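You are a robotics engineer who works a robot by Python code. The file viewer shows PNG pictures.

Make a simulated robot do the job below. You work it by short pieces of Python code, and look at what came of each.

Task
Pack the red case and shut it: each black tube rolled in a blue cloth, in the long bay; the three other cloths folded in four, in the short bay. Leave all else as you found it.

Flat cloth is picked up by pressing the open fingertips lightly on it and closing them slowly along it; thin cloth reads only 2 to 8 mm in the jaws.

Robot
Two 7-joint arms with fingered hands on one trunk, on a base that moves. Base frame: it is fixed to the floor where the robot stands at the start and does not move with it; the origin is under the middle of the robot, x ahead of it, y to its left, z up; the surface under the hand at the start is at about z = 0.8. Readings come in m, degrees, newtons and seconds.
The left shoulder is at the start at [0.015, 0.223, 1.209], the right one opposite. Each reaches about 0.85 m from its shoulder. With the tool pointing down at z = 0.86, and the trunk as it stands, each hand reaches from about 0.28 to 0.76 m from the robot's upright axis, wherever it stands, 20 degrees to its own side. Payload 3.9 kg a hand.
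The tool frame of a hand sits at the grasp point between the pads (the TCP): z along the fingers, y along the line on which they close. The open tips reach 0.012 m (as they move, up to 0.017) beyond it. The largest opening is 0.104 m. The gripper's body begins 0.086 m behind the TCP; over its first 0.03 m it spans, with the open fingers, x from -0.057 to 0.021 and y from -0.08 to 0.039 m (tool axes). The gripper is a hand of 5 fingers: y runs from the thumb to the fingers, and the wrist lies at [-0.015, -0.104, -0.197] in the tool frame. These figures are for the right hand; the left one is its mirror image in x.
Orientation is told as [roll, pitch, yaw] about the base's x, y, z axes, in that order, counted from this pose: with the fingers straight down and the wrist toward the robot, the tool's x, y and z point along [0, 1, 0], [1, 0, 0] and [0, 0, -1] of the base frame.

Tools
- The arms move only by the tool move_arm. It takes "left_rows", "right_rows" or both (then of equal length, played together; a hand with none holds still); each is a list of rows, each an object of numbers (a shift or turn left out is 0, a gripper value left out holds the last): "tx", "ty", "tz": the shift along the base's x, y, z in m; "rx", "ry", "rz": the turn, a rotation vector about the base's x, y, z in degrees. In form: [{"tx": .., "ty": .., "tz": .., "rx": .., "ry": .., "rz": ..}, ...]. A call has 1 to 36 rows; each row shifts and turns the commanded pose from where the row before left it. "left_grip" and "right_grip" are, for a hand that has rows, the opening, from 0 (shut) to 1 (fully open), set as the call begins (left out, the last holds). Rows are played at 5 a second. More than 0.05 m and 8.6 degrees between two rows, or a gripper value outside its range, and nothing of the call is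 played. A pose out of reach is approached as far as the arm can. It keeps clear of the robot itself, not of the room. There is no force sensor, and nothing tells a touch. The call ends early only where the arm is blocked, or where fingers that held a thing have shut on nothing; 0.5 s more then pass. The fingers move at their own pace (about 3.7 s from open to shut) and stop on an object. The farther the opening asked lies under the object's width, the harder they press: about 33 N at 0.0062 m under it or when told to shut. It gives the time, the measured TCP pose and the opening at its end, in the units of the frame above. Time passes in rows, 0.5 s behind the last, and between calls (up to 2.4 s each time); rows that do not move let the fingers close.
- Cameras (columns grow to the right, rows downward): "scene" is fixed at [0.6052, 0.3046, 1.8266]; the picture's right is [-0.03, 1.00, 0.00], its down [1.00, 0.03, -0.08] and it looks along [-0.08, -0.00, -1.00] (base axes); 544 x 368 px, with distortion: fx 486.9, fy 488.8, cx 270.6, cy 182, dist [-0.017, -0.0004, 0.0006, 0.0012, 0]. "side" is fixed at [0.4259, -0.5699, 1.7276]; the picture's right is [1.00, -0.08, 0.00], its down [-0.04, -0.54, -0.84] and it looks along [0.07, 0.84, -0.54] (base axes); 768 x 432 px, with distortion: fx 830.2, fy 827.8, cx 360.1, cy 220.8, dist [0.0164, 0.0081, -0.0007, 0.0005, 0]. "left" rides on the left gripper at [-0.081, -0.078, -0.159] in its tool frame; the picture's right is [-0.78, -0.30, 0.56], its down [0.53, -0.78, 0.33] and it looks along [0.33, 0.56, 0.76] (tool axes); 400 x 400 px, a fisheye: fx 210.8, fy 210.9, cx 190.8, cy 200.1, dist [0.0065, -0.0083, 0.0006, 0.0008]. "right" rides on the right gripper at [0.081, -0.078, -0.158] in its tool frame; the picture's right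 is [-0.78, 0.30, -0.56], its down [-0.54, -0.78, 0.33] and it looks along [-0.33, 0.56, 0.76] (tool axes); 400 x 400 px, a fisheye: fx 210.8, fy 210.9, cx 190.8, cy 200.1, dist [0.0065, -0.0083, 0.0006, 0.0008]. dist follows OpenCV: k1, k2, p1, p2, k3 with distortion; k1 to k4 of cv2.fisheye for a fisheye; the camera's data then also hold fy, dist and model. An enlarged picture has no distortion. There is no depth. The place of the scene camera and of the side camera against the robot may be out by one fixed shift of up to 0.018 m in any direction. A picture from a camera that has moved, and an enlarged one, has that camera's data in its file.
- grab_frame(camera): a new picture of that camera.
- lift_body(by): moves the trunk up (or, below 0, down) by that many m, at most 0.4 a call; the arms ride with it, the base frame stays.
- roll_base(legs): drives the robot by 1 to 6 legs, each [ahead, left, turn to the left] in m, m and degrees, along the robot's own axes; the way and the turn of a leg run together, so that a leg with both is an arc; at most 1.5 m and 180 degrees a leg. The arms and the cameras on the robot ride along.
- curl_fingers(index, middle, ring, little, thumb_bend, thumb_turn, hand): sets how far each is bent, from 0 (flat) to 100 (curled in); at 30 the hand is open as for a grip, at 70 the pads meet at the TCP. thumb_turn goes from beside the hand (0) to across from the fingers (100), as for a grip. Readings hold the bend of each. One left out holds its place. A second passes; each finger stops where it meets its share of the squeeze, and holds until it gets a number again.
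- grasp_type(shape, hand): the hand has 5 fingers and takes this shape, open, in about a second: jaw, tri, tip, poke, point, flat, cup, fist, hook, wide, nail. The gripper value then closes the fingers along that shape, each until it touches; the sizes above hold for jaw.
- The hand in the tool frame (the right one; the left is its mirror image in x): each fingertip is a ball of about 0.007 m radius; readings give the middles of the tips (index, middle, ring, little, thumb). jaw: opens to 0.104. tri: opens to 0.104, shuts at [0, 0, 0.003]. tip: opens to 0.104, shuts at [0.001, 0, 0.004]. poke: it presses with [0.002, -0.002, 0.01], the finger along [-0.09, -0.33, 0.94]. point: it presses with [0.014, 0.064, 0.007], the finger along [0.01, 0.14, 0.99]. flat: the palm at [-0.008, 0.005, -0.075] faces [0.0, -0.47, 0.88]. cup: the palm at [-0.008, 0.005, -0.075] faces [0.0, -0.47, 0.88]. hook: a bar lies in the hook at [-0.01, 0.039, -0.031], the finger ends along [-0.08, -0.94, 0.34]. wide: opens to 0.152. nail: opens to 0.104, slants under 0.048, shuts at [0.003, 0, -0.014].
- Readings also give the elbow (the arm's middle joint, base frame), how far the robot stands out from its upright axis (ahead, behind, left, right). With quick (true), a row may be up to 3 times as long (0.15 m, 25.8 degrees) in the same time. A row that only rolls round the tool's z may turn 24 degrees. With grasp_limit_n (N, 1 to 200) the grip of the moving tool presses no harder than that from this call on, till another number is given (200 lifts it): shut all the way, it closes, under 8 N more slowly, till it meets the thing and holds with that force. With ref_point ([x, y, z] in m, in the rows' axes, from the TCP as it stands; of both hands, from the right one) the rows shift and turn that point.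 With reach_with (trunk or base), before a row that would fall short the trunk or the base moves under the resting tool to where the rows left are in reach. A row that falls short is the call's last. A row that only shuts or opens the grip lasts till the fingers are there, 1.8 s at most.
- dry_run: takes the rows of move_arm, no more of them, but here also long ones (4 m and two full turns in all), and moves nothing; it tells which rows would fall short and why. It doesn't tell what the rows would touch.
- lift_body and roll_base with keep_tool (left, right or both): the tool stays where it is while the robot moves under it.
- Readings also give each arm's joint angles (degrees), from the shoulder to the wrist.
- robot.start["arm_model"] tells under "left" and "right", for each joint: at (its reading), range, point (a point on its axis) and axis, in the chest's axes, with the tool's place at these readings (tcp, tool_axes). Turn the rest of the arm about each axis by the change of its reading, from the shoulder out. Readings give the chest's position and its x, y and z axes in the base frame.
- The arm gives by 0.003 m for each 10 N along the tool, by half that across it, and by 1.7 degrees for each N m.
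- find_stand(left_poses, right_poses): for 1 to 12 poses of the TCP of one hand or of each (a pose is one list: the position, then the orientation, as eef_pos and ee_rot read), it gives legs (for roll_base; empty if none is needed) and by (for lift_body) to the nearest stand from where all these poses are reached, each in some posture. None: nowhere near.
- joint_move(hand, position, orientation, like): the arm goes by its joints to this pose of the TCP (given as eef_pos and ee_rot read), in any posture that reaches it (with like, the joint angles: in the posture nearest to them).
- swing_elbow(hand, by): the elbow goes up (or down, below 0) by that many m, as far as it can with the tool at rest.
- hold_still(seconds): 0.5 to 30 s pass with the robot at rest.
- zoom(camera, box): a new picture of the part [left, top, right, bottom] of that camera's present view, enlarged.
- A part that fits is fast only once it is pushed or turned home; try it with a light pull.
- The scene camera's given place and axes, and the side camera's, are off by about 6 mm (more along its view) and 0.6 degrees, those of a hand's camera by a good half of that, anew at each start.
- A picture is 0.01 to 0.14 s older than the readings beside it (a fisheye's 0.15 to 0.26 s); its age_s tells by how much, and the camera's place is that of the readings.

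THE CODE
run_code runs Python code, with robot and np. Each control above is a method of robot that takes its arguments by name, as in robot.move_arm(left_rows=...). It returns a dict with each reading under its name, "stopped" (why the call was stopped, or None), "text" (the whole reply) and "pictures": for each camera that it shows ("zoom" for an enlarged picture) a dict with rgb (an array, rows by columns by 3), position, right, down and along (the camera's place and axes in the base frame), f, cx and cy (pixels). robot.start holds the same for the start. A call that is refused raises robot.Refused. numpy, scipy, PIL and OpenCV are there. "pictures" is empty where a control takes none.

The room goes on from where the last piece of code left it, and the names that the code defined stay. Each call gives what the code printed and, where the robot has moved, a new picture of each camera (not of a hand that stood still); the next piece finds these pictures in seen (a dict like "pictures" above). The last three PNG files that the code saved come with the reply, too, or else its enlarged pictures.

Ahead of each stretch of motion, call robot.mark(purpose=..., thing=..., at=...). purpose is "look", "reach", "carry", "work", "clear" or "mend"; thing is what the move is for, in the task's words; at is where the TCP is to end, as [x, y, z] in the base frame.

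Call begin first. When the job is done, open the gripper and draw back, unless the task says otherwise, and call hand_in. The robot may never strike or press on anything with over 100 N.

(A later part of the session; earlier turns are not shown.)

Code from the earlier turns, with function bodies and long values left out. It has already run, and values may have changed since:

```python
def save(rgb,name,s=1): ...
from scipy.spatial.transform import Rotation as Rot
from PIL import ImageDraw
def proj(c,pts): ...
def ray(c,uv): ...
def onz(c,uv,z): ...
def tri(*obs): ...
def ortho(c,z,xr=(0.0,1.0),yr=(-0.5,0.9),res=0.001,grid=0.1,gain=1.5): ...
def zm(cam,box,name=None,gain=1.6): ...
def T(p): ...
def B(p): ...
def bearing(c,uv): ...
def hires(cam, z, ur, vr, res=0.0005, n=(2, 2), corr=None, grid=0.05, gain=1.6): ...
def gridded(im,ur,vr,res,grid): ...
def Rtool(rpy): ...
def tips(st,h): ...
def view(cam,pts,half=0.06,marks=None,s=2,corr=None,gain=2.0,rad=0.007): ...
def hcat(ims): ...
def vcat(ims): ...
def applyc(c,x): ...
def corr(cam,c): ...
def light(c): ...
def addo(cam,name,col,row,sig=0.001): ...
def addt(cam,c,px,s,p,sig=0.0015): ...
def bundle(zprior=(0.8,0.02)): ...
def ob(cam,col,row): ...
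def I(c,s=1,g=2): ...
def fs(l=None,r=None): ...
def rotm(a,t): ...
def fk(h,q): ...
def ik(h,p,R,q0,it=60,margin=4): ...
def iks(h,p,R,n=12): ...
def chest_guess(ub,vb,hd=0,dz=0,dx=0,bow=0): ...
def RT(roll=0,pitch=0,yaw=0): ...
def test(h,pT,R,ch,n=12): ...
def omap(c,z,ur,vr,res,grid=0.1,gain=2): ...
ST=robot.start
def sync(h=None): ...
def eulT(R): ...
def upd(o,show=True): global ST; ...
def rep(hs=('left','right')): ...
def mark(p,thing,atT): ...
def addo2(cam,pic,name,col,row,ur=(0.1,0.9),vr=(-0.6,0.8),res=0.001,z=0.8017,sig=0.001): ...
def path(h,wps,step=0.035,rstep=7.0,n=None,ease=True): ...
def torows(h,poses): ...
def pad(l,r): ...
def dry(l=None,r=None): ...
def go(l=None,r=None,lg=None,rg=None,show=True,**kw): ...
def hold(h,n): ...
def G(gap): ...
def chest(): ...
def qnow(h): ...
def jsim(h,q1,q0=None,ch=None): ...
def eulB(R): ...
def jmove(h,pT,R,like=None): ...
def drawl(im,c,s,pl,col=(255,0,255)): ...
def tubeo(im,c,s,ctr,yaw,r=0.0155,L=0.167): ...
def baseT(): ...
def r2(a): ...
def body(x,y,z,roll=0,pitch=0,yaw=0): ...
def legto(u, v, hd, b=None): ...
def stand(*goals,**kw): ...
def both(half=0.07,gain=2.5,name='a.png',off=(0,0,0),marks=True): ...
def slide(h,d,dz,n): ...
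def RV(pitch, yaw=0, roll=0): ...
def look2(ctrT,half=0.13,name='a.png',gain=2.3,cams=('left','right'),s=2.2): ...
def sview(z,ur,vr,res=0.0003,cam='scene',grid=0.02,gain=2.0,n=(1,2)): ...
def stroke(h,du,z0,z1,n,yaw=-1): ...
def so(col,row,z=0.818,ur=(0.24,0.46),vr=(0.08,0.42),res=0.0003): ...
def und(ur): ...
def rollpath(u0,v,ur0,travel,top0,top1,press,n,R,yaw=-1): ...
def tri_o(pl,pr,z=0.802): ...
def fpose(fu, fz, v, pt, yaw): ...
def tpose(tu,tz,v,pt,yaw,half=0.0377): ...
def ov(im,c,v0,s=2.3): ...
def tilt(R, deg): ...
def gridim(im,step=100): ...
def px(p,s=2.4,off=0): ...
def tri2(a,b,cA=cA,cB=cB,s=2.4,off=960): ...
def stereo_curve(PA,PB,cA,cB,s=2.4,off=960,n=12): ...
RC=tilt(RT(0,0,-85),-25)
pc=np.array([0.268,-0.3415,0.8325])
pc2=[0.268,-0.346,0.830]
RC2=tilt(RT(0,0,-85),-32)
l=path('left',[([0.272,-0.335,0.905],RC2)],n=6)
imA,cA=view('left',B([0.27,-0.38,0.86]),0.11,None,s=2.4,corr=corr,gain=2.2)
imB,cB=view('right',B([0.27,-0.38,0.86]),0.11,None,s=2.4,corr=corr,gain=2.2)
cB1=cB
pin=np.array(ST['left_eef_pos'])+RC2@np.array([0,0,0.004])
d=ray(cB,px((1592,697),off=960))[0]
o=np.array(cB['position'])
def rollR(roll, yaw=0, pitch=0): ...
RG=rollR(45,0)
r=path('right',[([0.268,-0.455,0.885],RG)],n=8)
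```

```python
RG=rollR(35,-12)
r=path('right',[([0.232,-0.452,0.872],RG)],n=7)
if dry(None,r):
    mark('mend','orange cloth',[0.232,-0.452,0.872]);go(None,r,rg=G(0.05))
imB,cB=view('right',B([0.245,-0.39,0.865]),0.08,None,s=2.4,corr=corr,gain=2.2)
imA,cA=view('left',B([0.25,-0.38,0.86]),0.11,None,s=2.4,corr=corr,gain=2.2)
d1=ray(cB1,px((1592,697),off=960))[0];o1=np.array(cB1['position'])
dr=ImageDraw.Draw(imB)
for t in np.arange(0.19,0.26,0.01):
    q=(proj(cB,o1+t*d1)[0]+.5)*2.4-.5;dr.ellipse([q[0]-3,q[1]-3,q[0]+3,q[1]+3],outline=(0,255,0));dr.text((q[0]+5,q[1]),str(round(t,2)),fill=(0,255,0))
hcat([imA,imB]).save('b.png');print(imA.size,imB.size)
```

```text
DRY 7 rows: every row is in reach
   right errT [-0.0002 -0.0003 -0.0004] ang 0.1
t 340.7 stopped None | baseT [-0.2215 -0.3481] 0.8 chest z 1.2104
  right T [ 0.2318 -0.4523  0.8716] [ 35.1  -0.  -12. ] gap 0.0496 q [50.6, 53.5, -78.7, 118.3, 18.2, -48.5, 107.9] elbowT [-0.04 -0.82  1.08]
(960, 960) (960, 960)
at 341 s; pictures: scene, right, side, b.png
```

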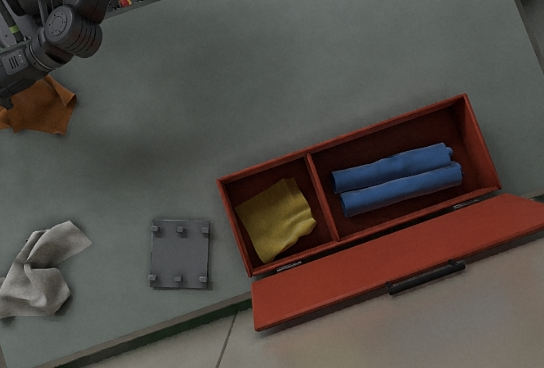

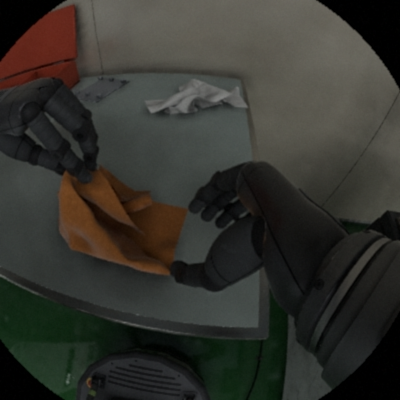

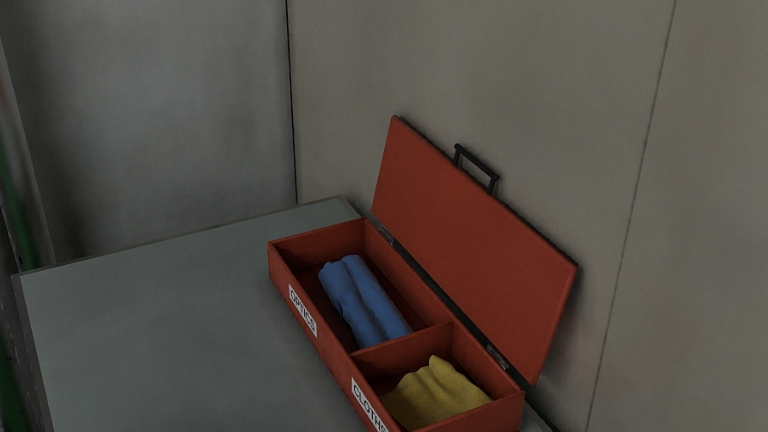

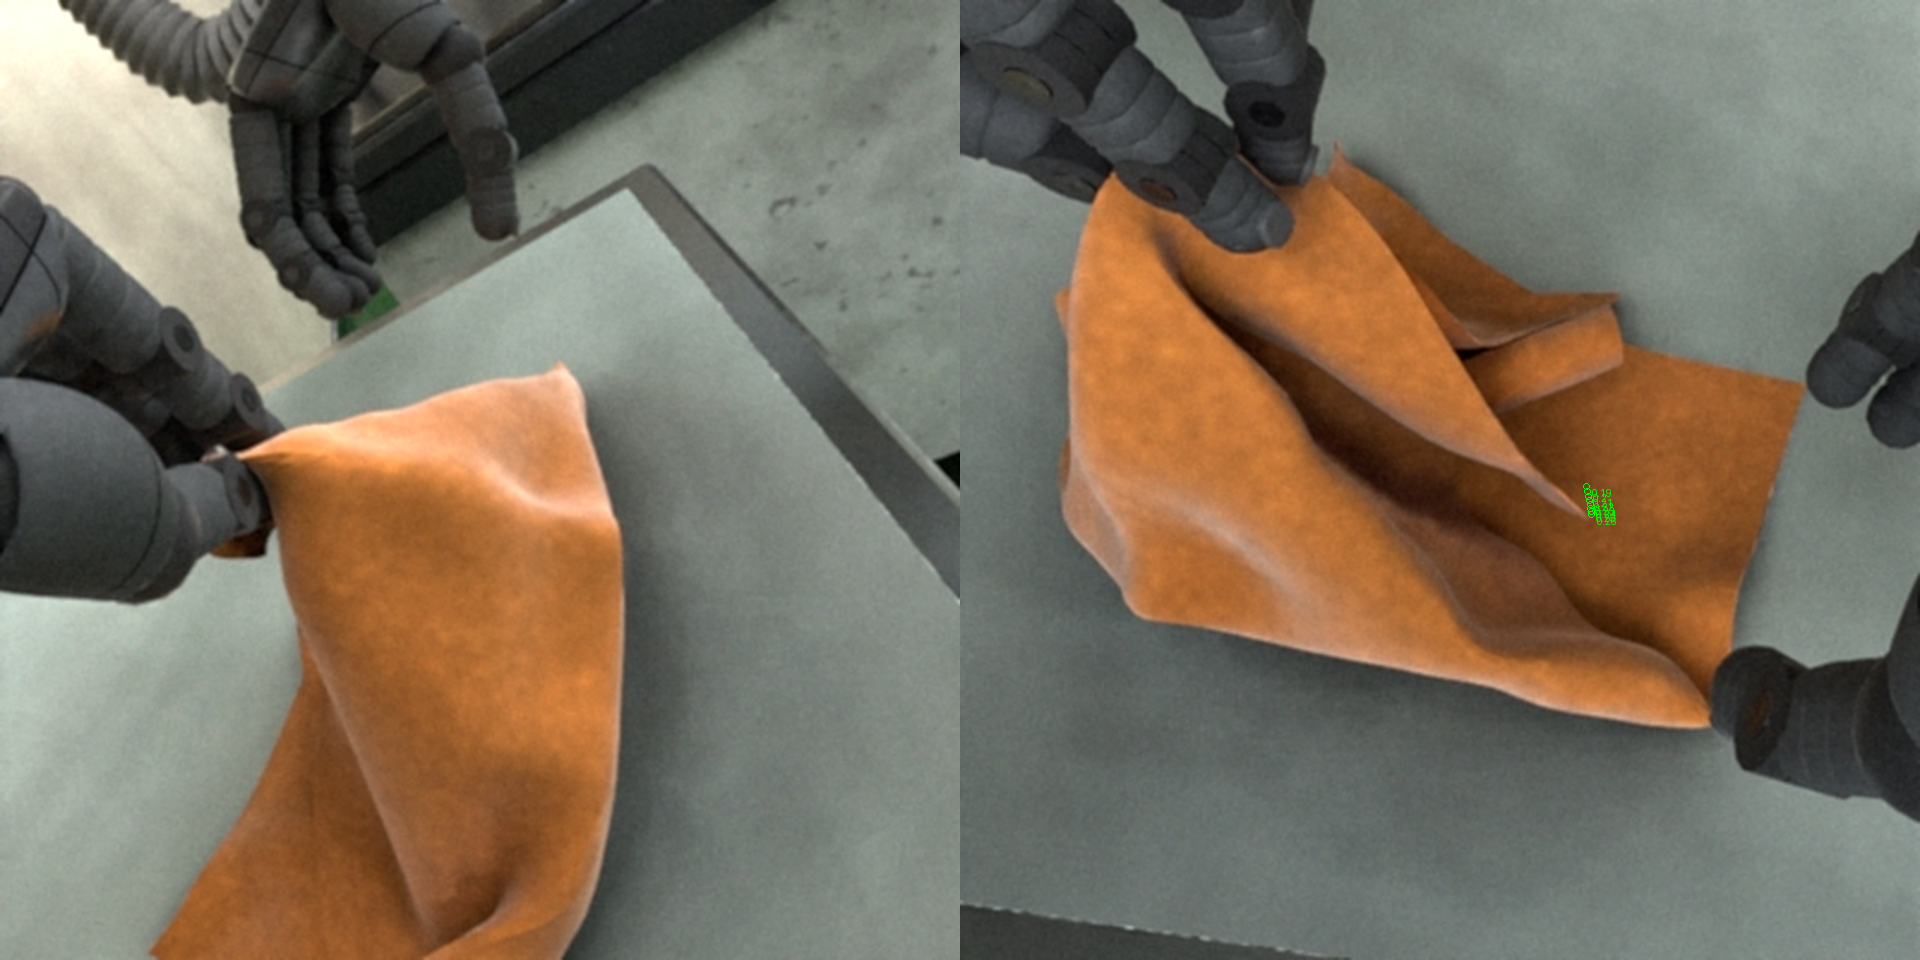

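```python
cB2=cB;tipB2=px((1588,517),off=960)
RG=rollR(35,-8)
r=path('right',[([0.250,-0.418,0.858],RG)],n=4)
if dry(None,r):
    mark('mend','orange cloth',[0.250,-0.418,0.858]);go(None,r,rg=G(0.028))
imB,cB=view('right',B([0.25,-0.39,0.85]),0.06,None,s=2.4,corr=corr,gain=2.4)
imA,cA=view('left',B([0.25,-0.39,0.86]),0.08,None,s=2.4,corr=corr,gain=2.2)
dr=ImageDraw.Draw(imB)
for t in np.arange(0.21,0.28,0.02):
    q=(proj(cB,o1+t*d1)[0]+.5)*2.4-.5;dr.ellipse([q[0]-3,q[1]-3,q[0]+3,q[1]+3],outline=(0,255,0));dr.text((q[0]+5,q[1]),str(round(t,2)),fill=(0,255,0))
hcat([imA,imB]).save('b.png');print(imA.size,imB.size,T(np.array(cB1['position'])),T(np.array(cB2['position'])),T(np.array(cB['position'])))
```

```text
DRY 4 rows: every row is in reach
   right errT [ 0.0005  0.0004 -0.0006] ang 0.2
t 341.9 stopped None | baseT [-0.2215 -0.3481] 0.8 chest z 1.2105
  right T [ 0.2505 -0.4176  0.8574] [35.  -0.2 -8. ] gap 0.0258 q [51.9, 46.8, -79.8, 111.3, 20.1, -45.9, 103.5] elbowT [-0.01 -0.79  1.06]
(960, 960) (960, 960) [ 0.1619 -0.4531  1.0596] [ 0.1465 -0.4587  1.0512] [ 0.1654 -0.4296  1.037 ]
at 342 s; pictures: scene, right, side, b.png
```

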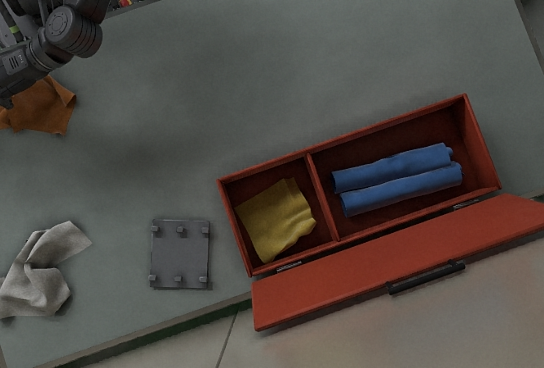

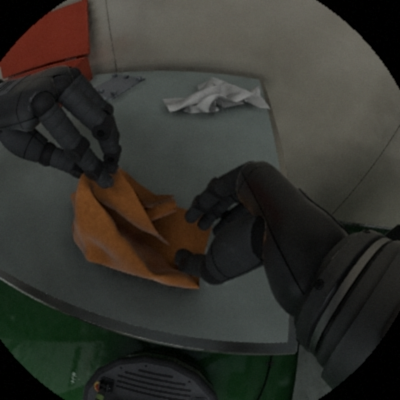

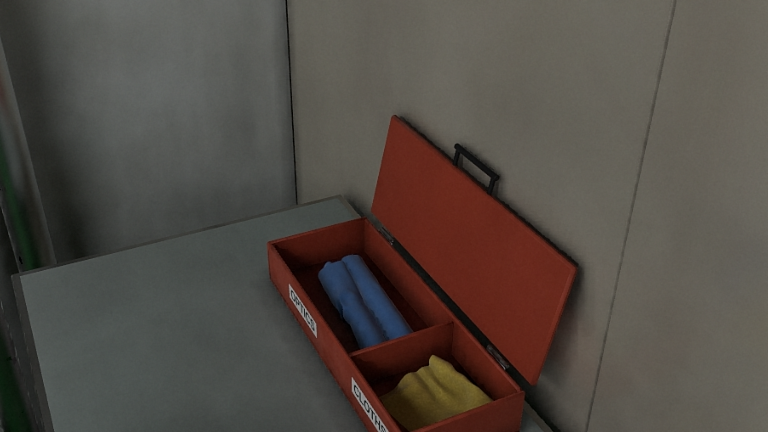

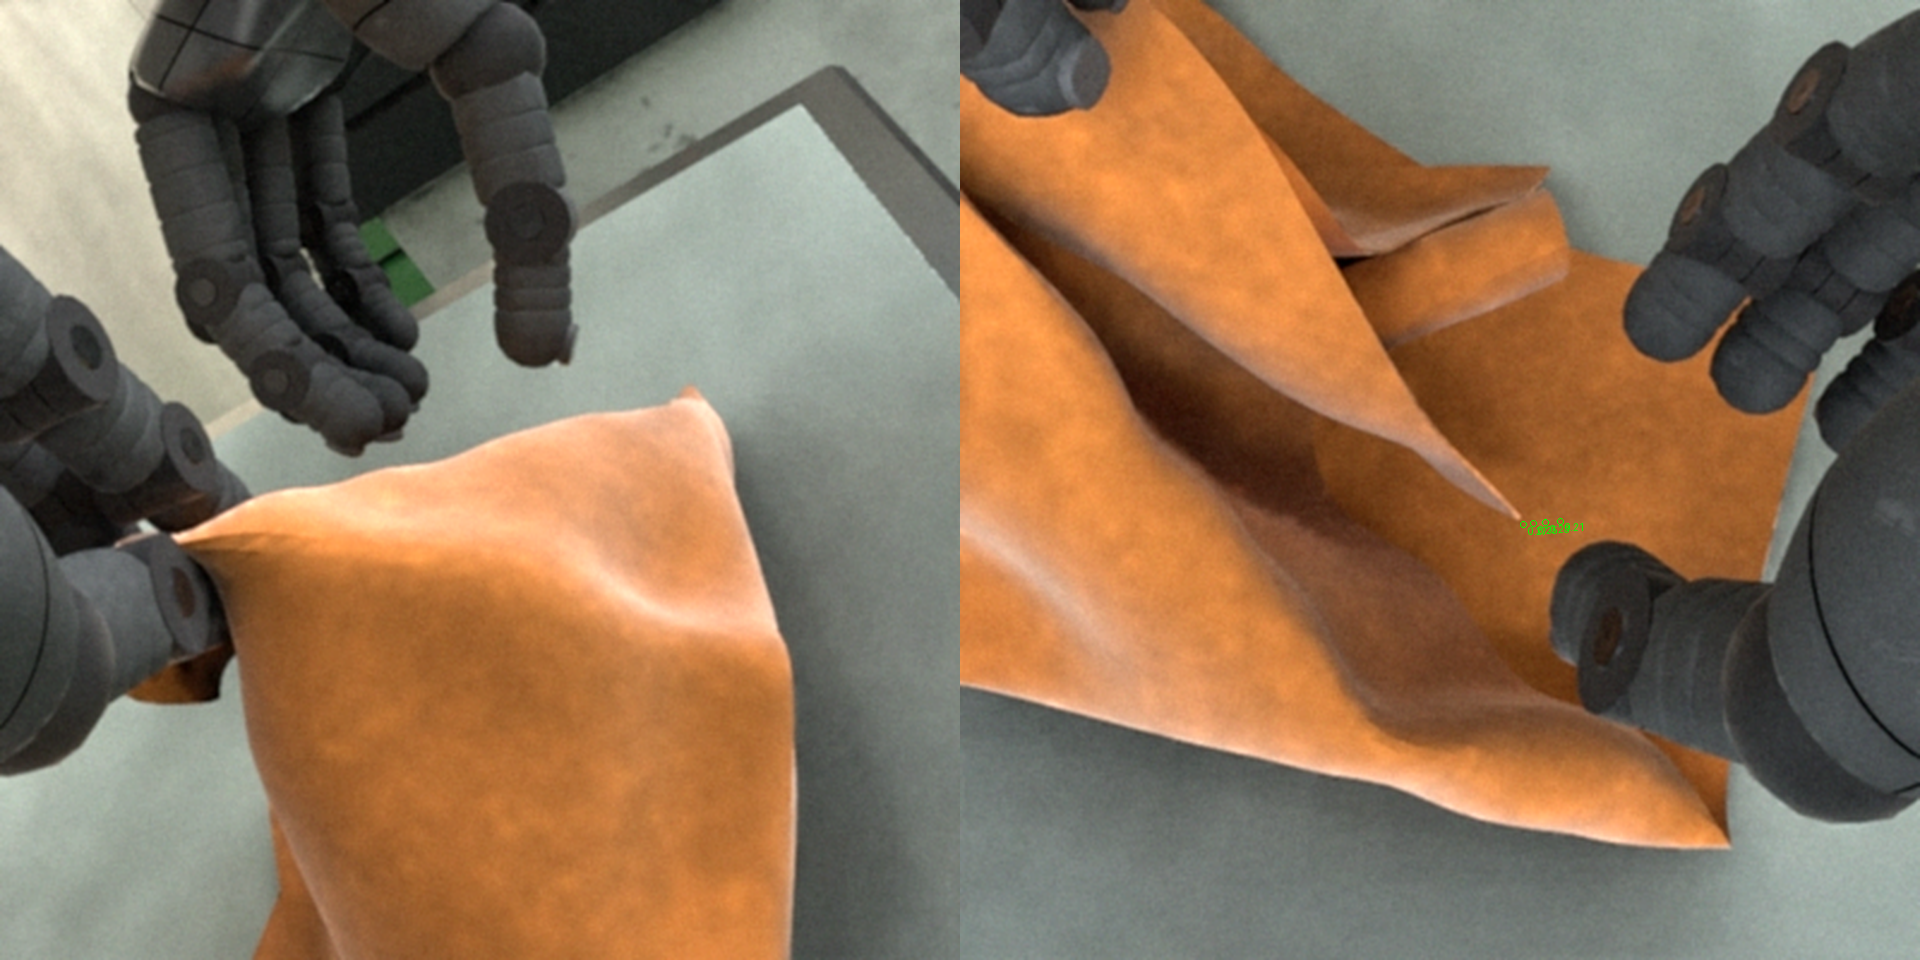

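```python
cB3=cB
def tri3(*ps):
    X,e=tri(*[(c,px(p,off=960)) for c,p in zip((cB1,cB2,cB3),ps) if p is not None]);return T(X).round(4),e
print('tip',tri3((1592,697),(1588,517),(1520,517)))
print('kink',tri3((1578,645),(1520,467),(1412,440)))
print('C1',tri3((1705,618),(1618,295),(1549,168)))
print('FR',tri3((1562,846),(1712,724),(1729,846)))
print('C4',tri3((1746,731),(1803,383),None))
```

```text
tip (array([ 0.2547, -0.3923,  0.8132]), [0.0007, 0.0006, 0.0008])
kink (array([ 0.2608, -0.3743,  0.8233]), [0.001, 0.0008, 0.0007])
C1 (array([ 0.3317, -0.3812,  0.8024]), [0.0021, 0.0004, 0.0021])
FR (array([ 0.2091, -0.4333,  0.8153]), [0.0031, 0.0033, 0.0021])
C4 (array([ 0.3081, -0.4407,  0.7999]), [0.0007, 0.0007])
at 342 s; pictures: none, as the robot has not moved
```

```python
RC3=tilt(RT(0,0,-85),-52)
l=path('left',[([0.270,-0.332,0.962],RC3)],n=6)
if dry(l):
    mark('mend','orange cloth',[0.270,-0.332,0.962]);go(l)
imB,cB=view('right',B([0.25,-0.37,0.88]),0.08,None,s=2.4,corr=corr,gain=2.4)
imA,cA=view('left',B([0.25,-0.38,0.88]),0.10,None,s=2.4,corr=corr,gain=2.2)
hcat([imA,imB]).save('b.png');print(imA.size,imB.size,T(np.array(cA['position'])))
view('scene',B([0.29,-0.33,0.85]),0.10,None,s=1.6,corr=corr,gain=2.2)[0].save('a.png')
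```

```text
DRY 6 rows: every row is in reach
   left errT [-0.0002  0.0002  0.    ] ang 0.3
t 344.0 stopped None | baseT [-0.2215 -0.3481] 0.8 chest z 1.2117
  left T [ 0.2698 -0.3318  0.962 ] [ -0.2 -52.2 -85. ] gap 0.0 q [46.1, 30.7, -52.6, 76.1, 140.7, -53.4, -89.7] elbowT [0.   0.03 1.02]
(960, 960) (960, 960) [ 0.1725 -0.1618  0.9995]
at 344 s; pictures: scene, left, side, b.png, a.png
```

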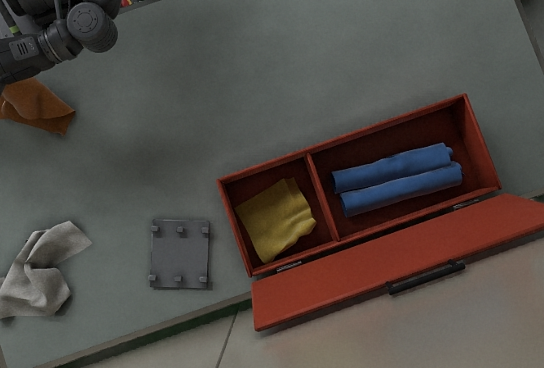

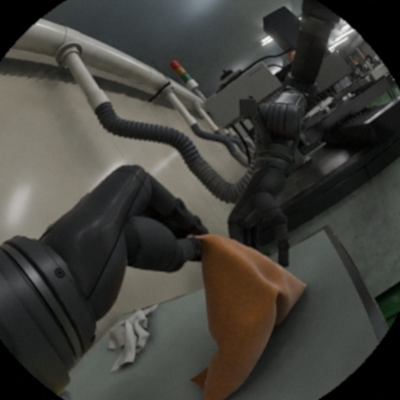

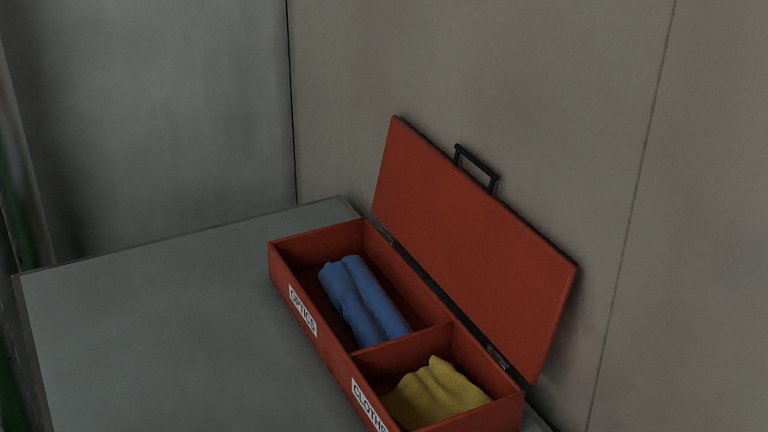

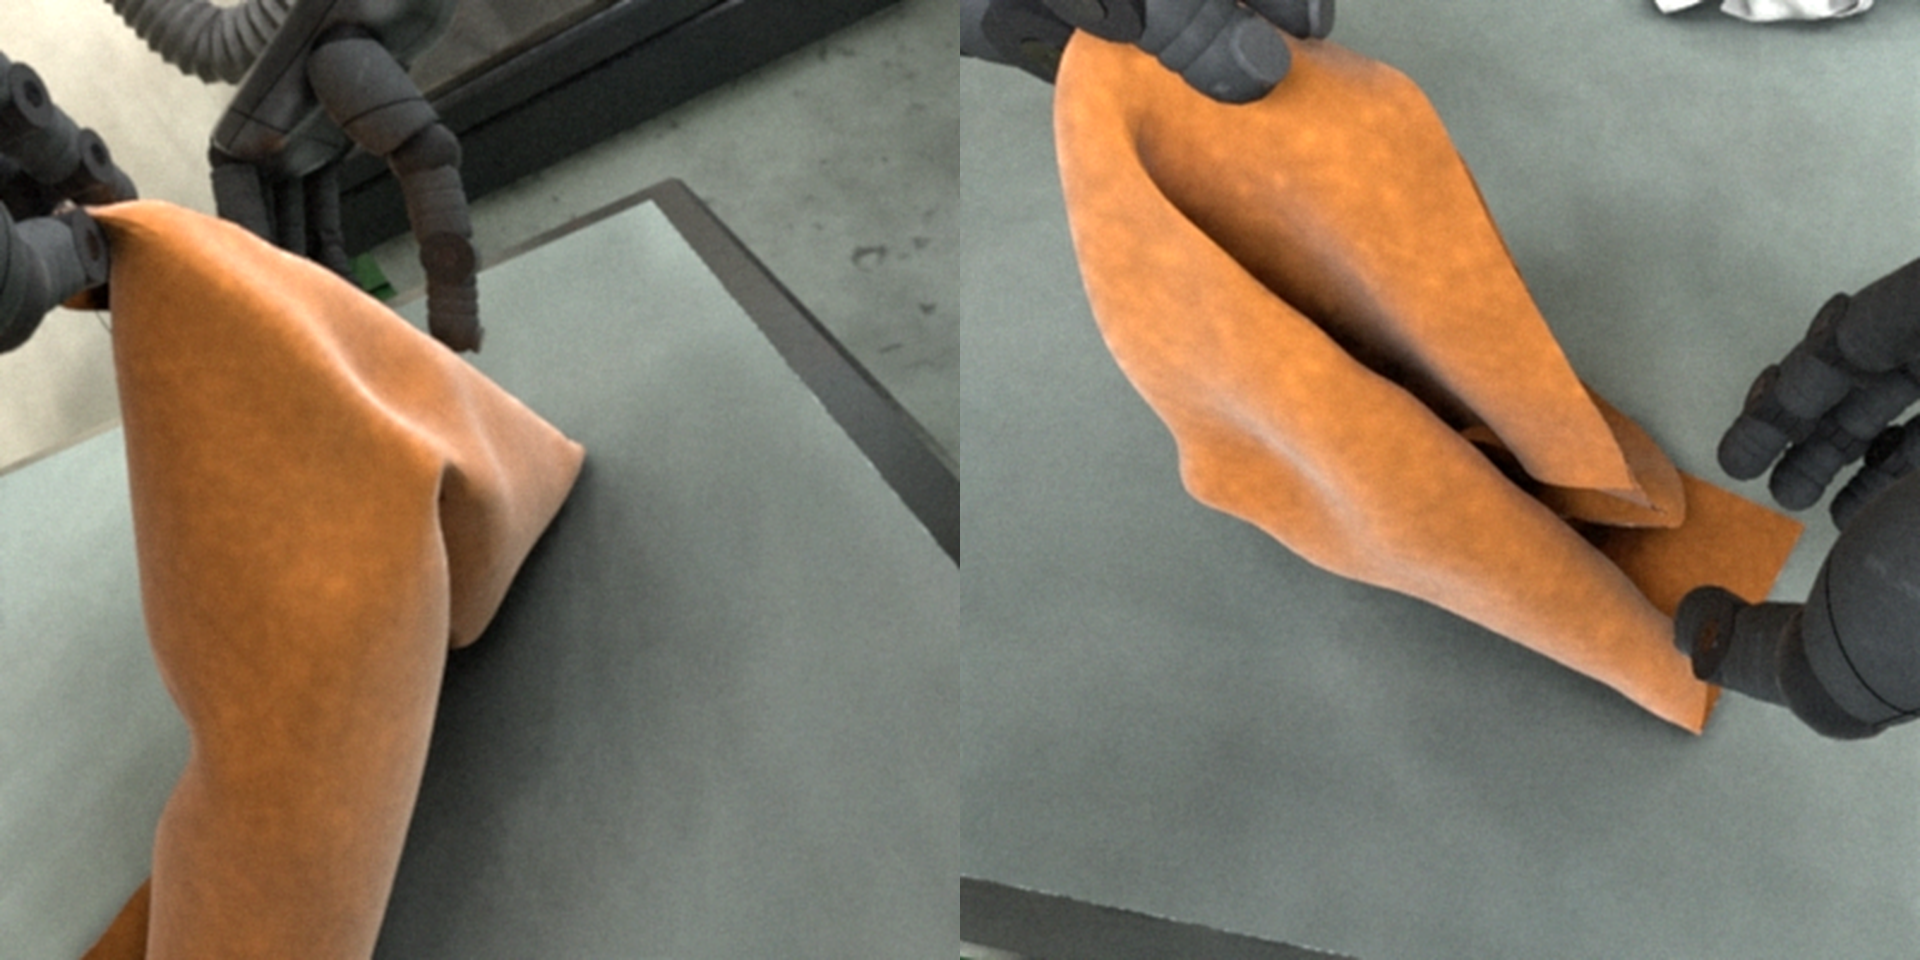

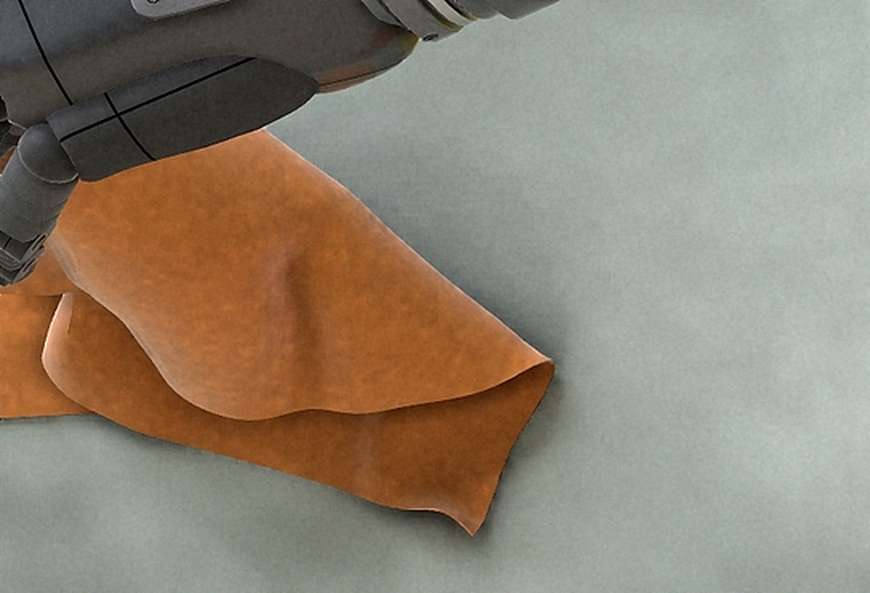

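```python
cB4=cB;pin=np.array(ST['left_eef_pos'])+RC3@np.array([0,0,0.004])
def onsph(c,p,R,off=960,s=2.4):
    d=ray(c,px(p,s,off))[0];o=np.array(c['position']);b=np.dot(d,pin-o);disc=R*R-(np.dot(pin-o,pin-o)-b*b)
    return [T(o+(b+k*np.sqrt(max(disc,0)))*d).round(4) for k in (-1,1)],round(float(np.sqrt(np.dot(pin-o,pin-o)-b*b)),3)
for nm,p,Rr in (('tip',(1660,512),0.108),('farkink',(1636,488),0.092),('nearkink',(1535,482),0.092),('edge top',(1405,75),0.03)): print(nm,onsph(cB,p,Rr))
imB,cBz=view('right',B([0.265,-0.375,0.86]),0.035,None,s=2.4,corr=corr,gain=2.6);imB.save('a.png')
```

```text
tip ([array([ 0.1998, -0.4167,  0.9648]), array([ 0.241 , -0.4012,  0.8794])], 0.097)
farkink ([array([ 0.2204, -0.4059,  0.9287]), array([ 0.2284, -0.4024,  0.913 ])], 0.092)
nearkink ([array([ 0.2058, -0.4006,  0.9548]), array([ 0.2425, -0.3743,  0.8811])], 0.081)
edge top ([array([ 0.2638, -0.3641,  0.9621]), array([ 0.2912, -0.3459,  0.9413])], 0.023)
at 344 s; pictures: a.png
```

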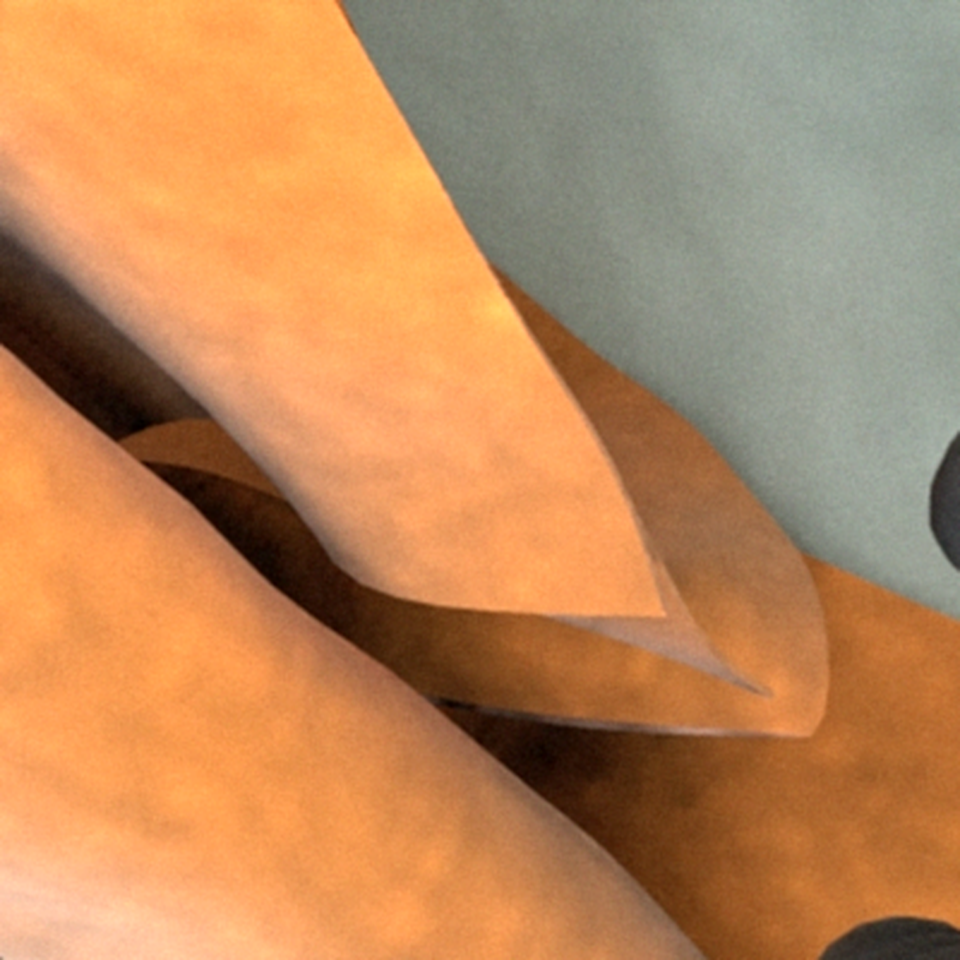

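```python
rep()
RG=rollR(55,-4)
r=path('right',[([0.253,-0.414,0.880],RG)],n=5)
if dry(None,r):
    mark('mend','orange cloth',[0.253,-0.414,0.880]);go(None,r)
imB,cB=view('right',B([0.25,-0.385,0.88]),0.055,None,s=2.4,corr=corr,gain=2.4)
imA,cA=view('left',B([0.25,-0.39,0.88]),0.08,None,s=2.4,corr=corr,gain=2.2)
d4=ray(cB4,px((1636,488),off=960))[0];o4=np.array(cB4['position'])
dr=ImageDraw.Draw(imB)
for t in np.arange(0.14,0.23,0.02):
    q=(proj(cB,o4+t*d4)[0]+.5)*2.4-.5;dr.ellipse([q[0]-3,q[1]-3,q[0]+3,q[1]+3],outline=(0,255,0));dr.text((q[0]+5,q[1]),str(round(t,2)),fill=(0,255,0))
hcat([imA,imB]).save('b.png');print(imA.size,imB.size,T(np.array(cB['position'])))
```

```text
t 344.0 stopped None | baseT [-0.2215 -0.3481] 0.8 chest z 1.2117
  left T [ 0.2698 -0.3318  0.962 ] [ -0.2 -52.2 -85. ] gap 0.0 q [46.1, 30.7, -52.6, 76.1, 140.7, -53.4, -89.7] elbowT [0.   0.03 1.02]
  right T [ 0.2501 -0.4178  0.8574] [35.1 -0.2 -8.1] gap 0.0258 q [51.7, 46.8, -79.7, 111.2, 19.9, -45.8, 103.6] elbowT [-0.01 -0.79  1.06]
DRY 5 rows: every row is in reach
   right errT [ 0.0008 -0.0002 -0.0007] ang 0.4
t 345.5 stopped None | baseT [-0.2215 -0.3481] 0.8 chest z 1.2117
  right T [ 0.2538 -0.4142  0.8793] [54.9  0.3 -4.2] gap 0.0258 q [44.9, 51.0, -74.3, 106.2, 21.8, -19.2, 106.7] elbowT [-0.04 -0.81  1.06]
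(960, 960) (960, 960) [ 0.1668 -0.4918  1.0407]
at 345 s; pictures: scene, right, side, b.png
```

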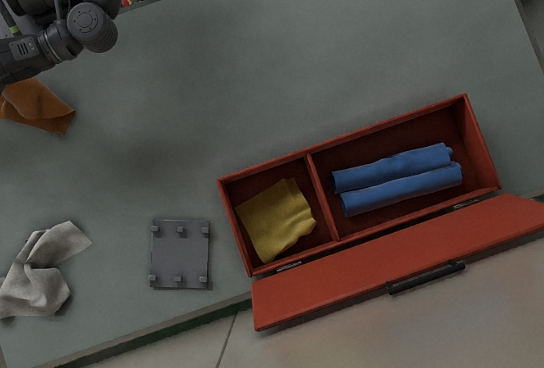

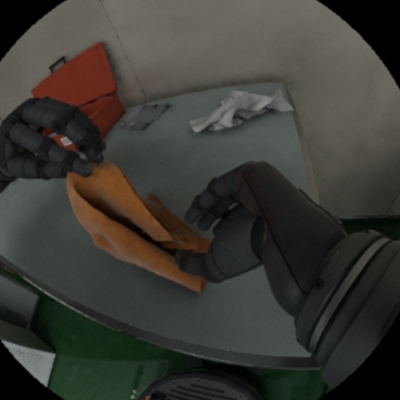

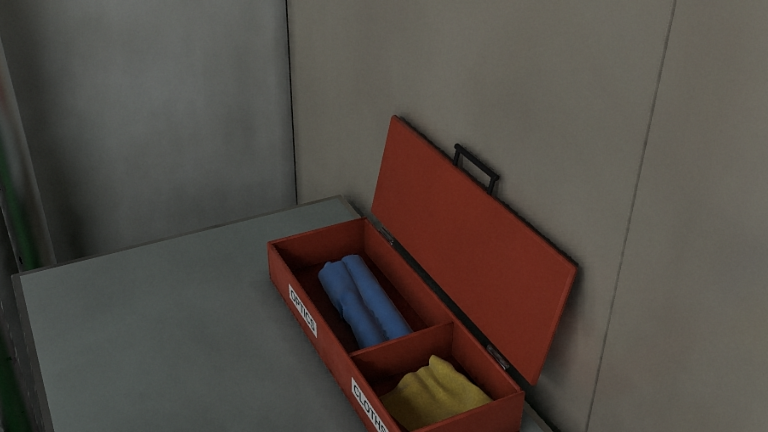

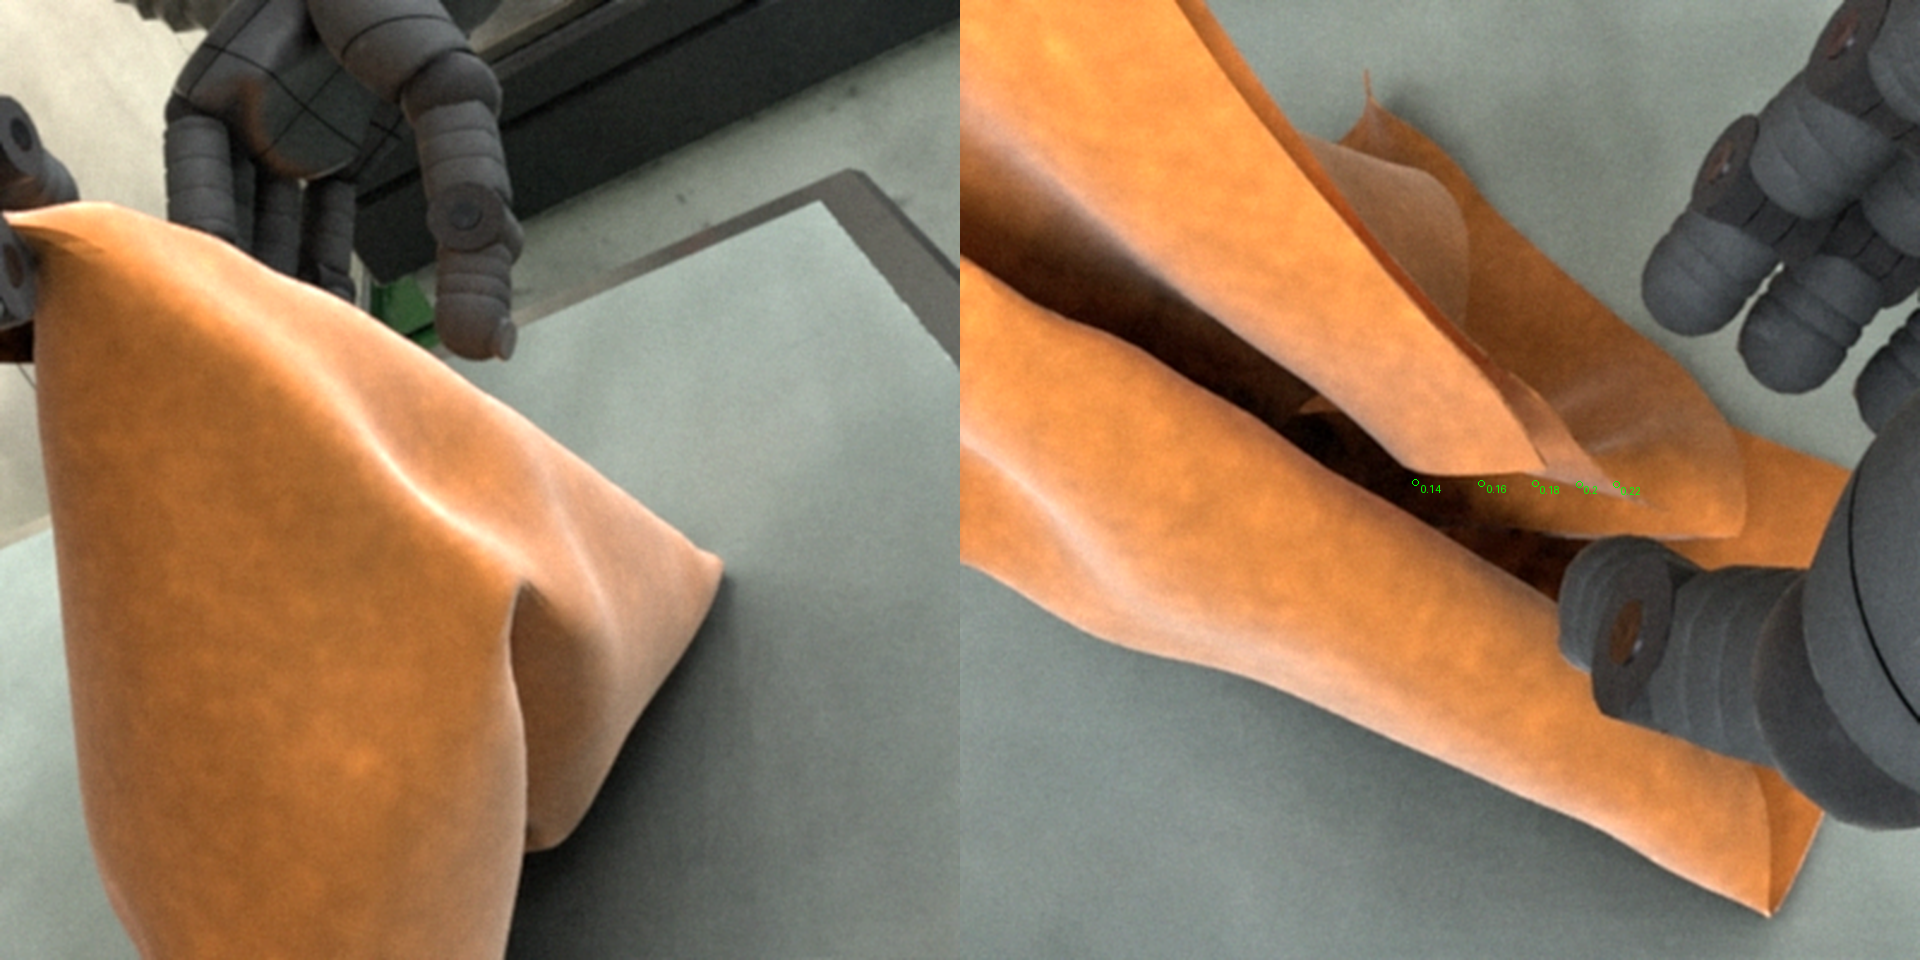

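```python
cB5=cB
def tri45(a,b):
    X,e=tri((cB4,px(a,off=960)),(cB5,px(b,off=960)));return T(X).round(4),e,round(float(np.linalg.norm(X-pin)),3)
print('C2',tri45((1636,488),(1547,470)))
print('C2 near kink',tri45((1535,482),(1415,470)))
print('C1',tri45((1660,512),(1647,504)))
print('pleat end',tri45((1680,525),(1740,533)))
print('FR',tri45((1700,734),(1770,915)))
imB,cBz=view('right',B([0.262,-0.385,0.858]),0.03,None,s=2.4,corr=corr,gain=2.6);imB.save('a.png')
```

```text
C2 (array([ 0.2482, -0.3942,  0.8761]), [0.0009, 0.0009], 0.105)
C2 near kink (array([ 0.2504, -0.3695,  0.8681]), [0.0013, 0.0013], 0.1)
C1 (array([ 0.257 , -0.3956,  0.8492]), [0.0013, 0.0013], 0.127)
pleat end (array([ 0.2697, -0.396 ,  0.8156]), [0.0009, 0.0009], 0.156)
FR (array([ 0.2149, -0.4125,  0.8139]), [0.0007, 0.0007], 0.174)
at 345 s; pictures: a.png
```

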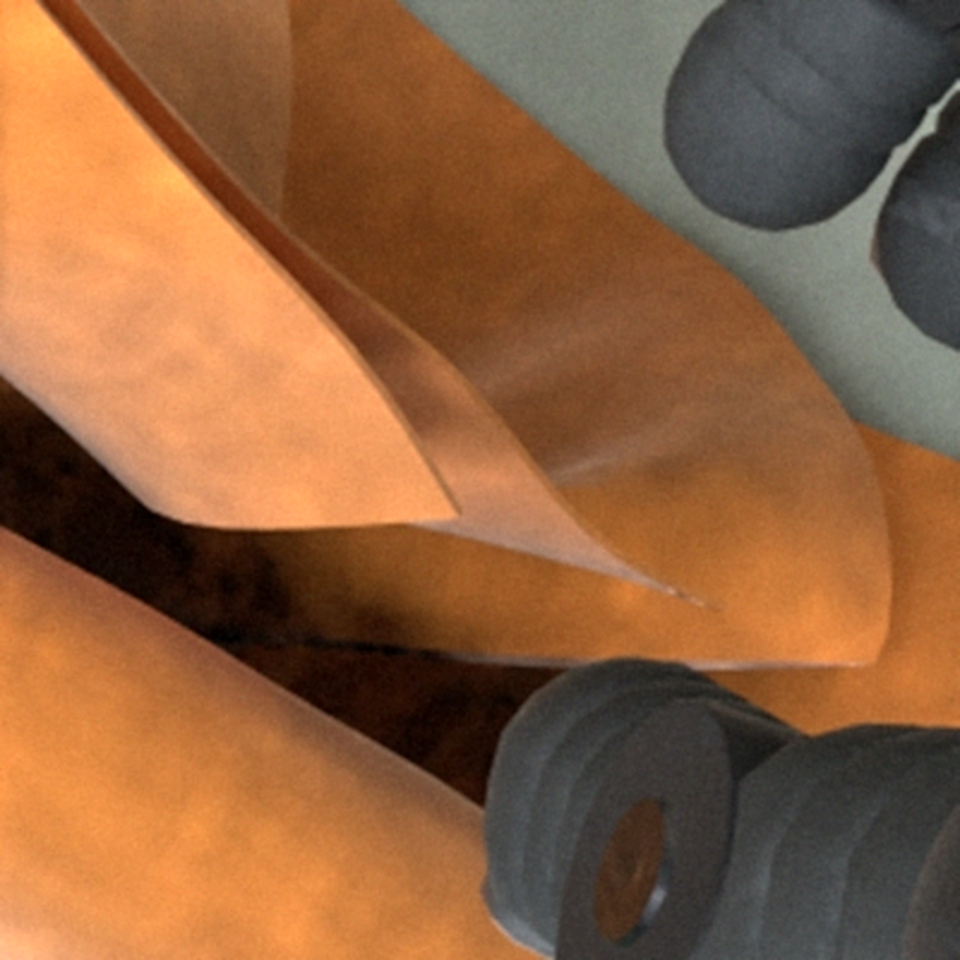

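```python
print('C1',tri((cB4,px((1669,512),off=960)),(cBz,px((722,608)))), T(tri((cB4,px((1669,512),off=960)),(cBz,px((722,608))))[0]))
print('C2',T(tri((cB4,px((1636,488),off=960)),(cBz,px((457,516))))[0]))
for ro in (60,70,80):
    RG=rollR(ro,-2);print(ro,dry(None,path('right',[([0.262,-0.405,0.885],RG),([0.262,-0.382,0.885],RG)])))
```

```text
C1 (array([ 0.3832, -0.2788,  0.8455]), [0.0007, 0.0007]) [ 0.2585 -0.3971  0.8455]
C2 [ 0.248  -0.3943  0.8767]
DRY 2 rows: every row is in reach
60 True
DRY 4 rows: every row is in reach
70 True
DRY 5 rows: every row is in reach
80 True
at 345 s; pictures: scene, side
```

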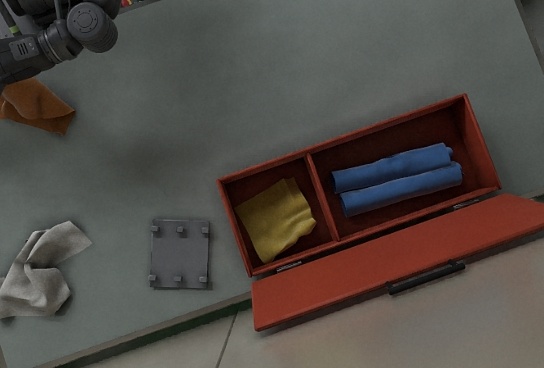

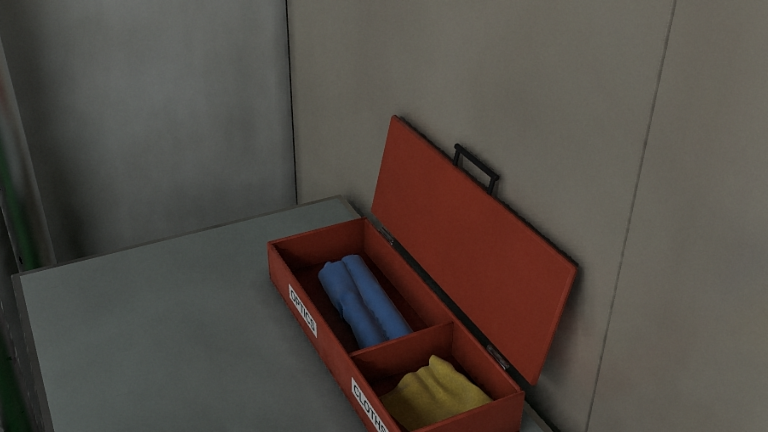

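```python
print(stereo_curve([(240,245),(360,308),(470,375),(580,470),(715,555)],[(960,255),(1110,335),(1250,415),(1400,510),(1560,605),(1700,715),(1760,800)],cA,cB5,n=7))
```

```text
[[ 0.2417 -0.3488  0.9341  0.0012]
 [ 0.2395 -0.365   0.9141  0.    ]
 [ 0.2367 -0.3819  0.8911  0.    ]
 [ 0.2341 -0.399   0.8653  0.0002]
 [ 0.2313 -0.4084  0.8406  0.0002]
 [ 0.2264 -0.4107  0.8216  0.0038]
 [ 0.2235 -0.4066  0.8097  0.016 ]]
at 345 s; pictures: none, as the robot has not moved
```

```python
RG=rollR(58,-2)
r=path('right',[([0.262,-0.418,0.860],RG),([0.263,-0.400,0.858],RG),([0.263,-0.3855,0.8585],RG)],n=7)
if dry(None,r):
    mark('mend','orange cloth',[0.263,-0.3855,0.8585]);go(None,r)
print(T(tips(ST,'right'))[[0,1,4]])
imB,cB=view('right',B([0.258,-0.385,0.862]),0.04,None,s=2.4,corr=corr,gain=2.6)
imA,cA=view('left',B([0.25,-0.39,0.87]),0.06,None,s=2.4,corr=corr,gain=2.2)
hcat([imA,imB]).save('b.png')
```

```text
DRY 7 rows: every row is in reach
   right errT [ 0.0007  0.0002 -0.0013] ang 0.1
t 347.2 stopped None | baseT [-0.2215 -0.3481] 0.8 chest z 1.2117
  right T [ 0.2637 -0.3853  0.8572] [57.9  0.  -2.1] gap 0.0258 q [43.2, 44.9, -74.1, 98.6, 21.7, -13.7, 104.5] elbowT [-0.03 -0.78  1.03]
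[[ 0.2835 -0.3789  0.8598]
 [ 0.2849 -0.3891  0.8458]
 [ 0.2423 -0.3816  0.8556]]
at 347 s; pictures: scene, right, side, b.png
```

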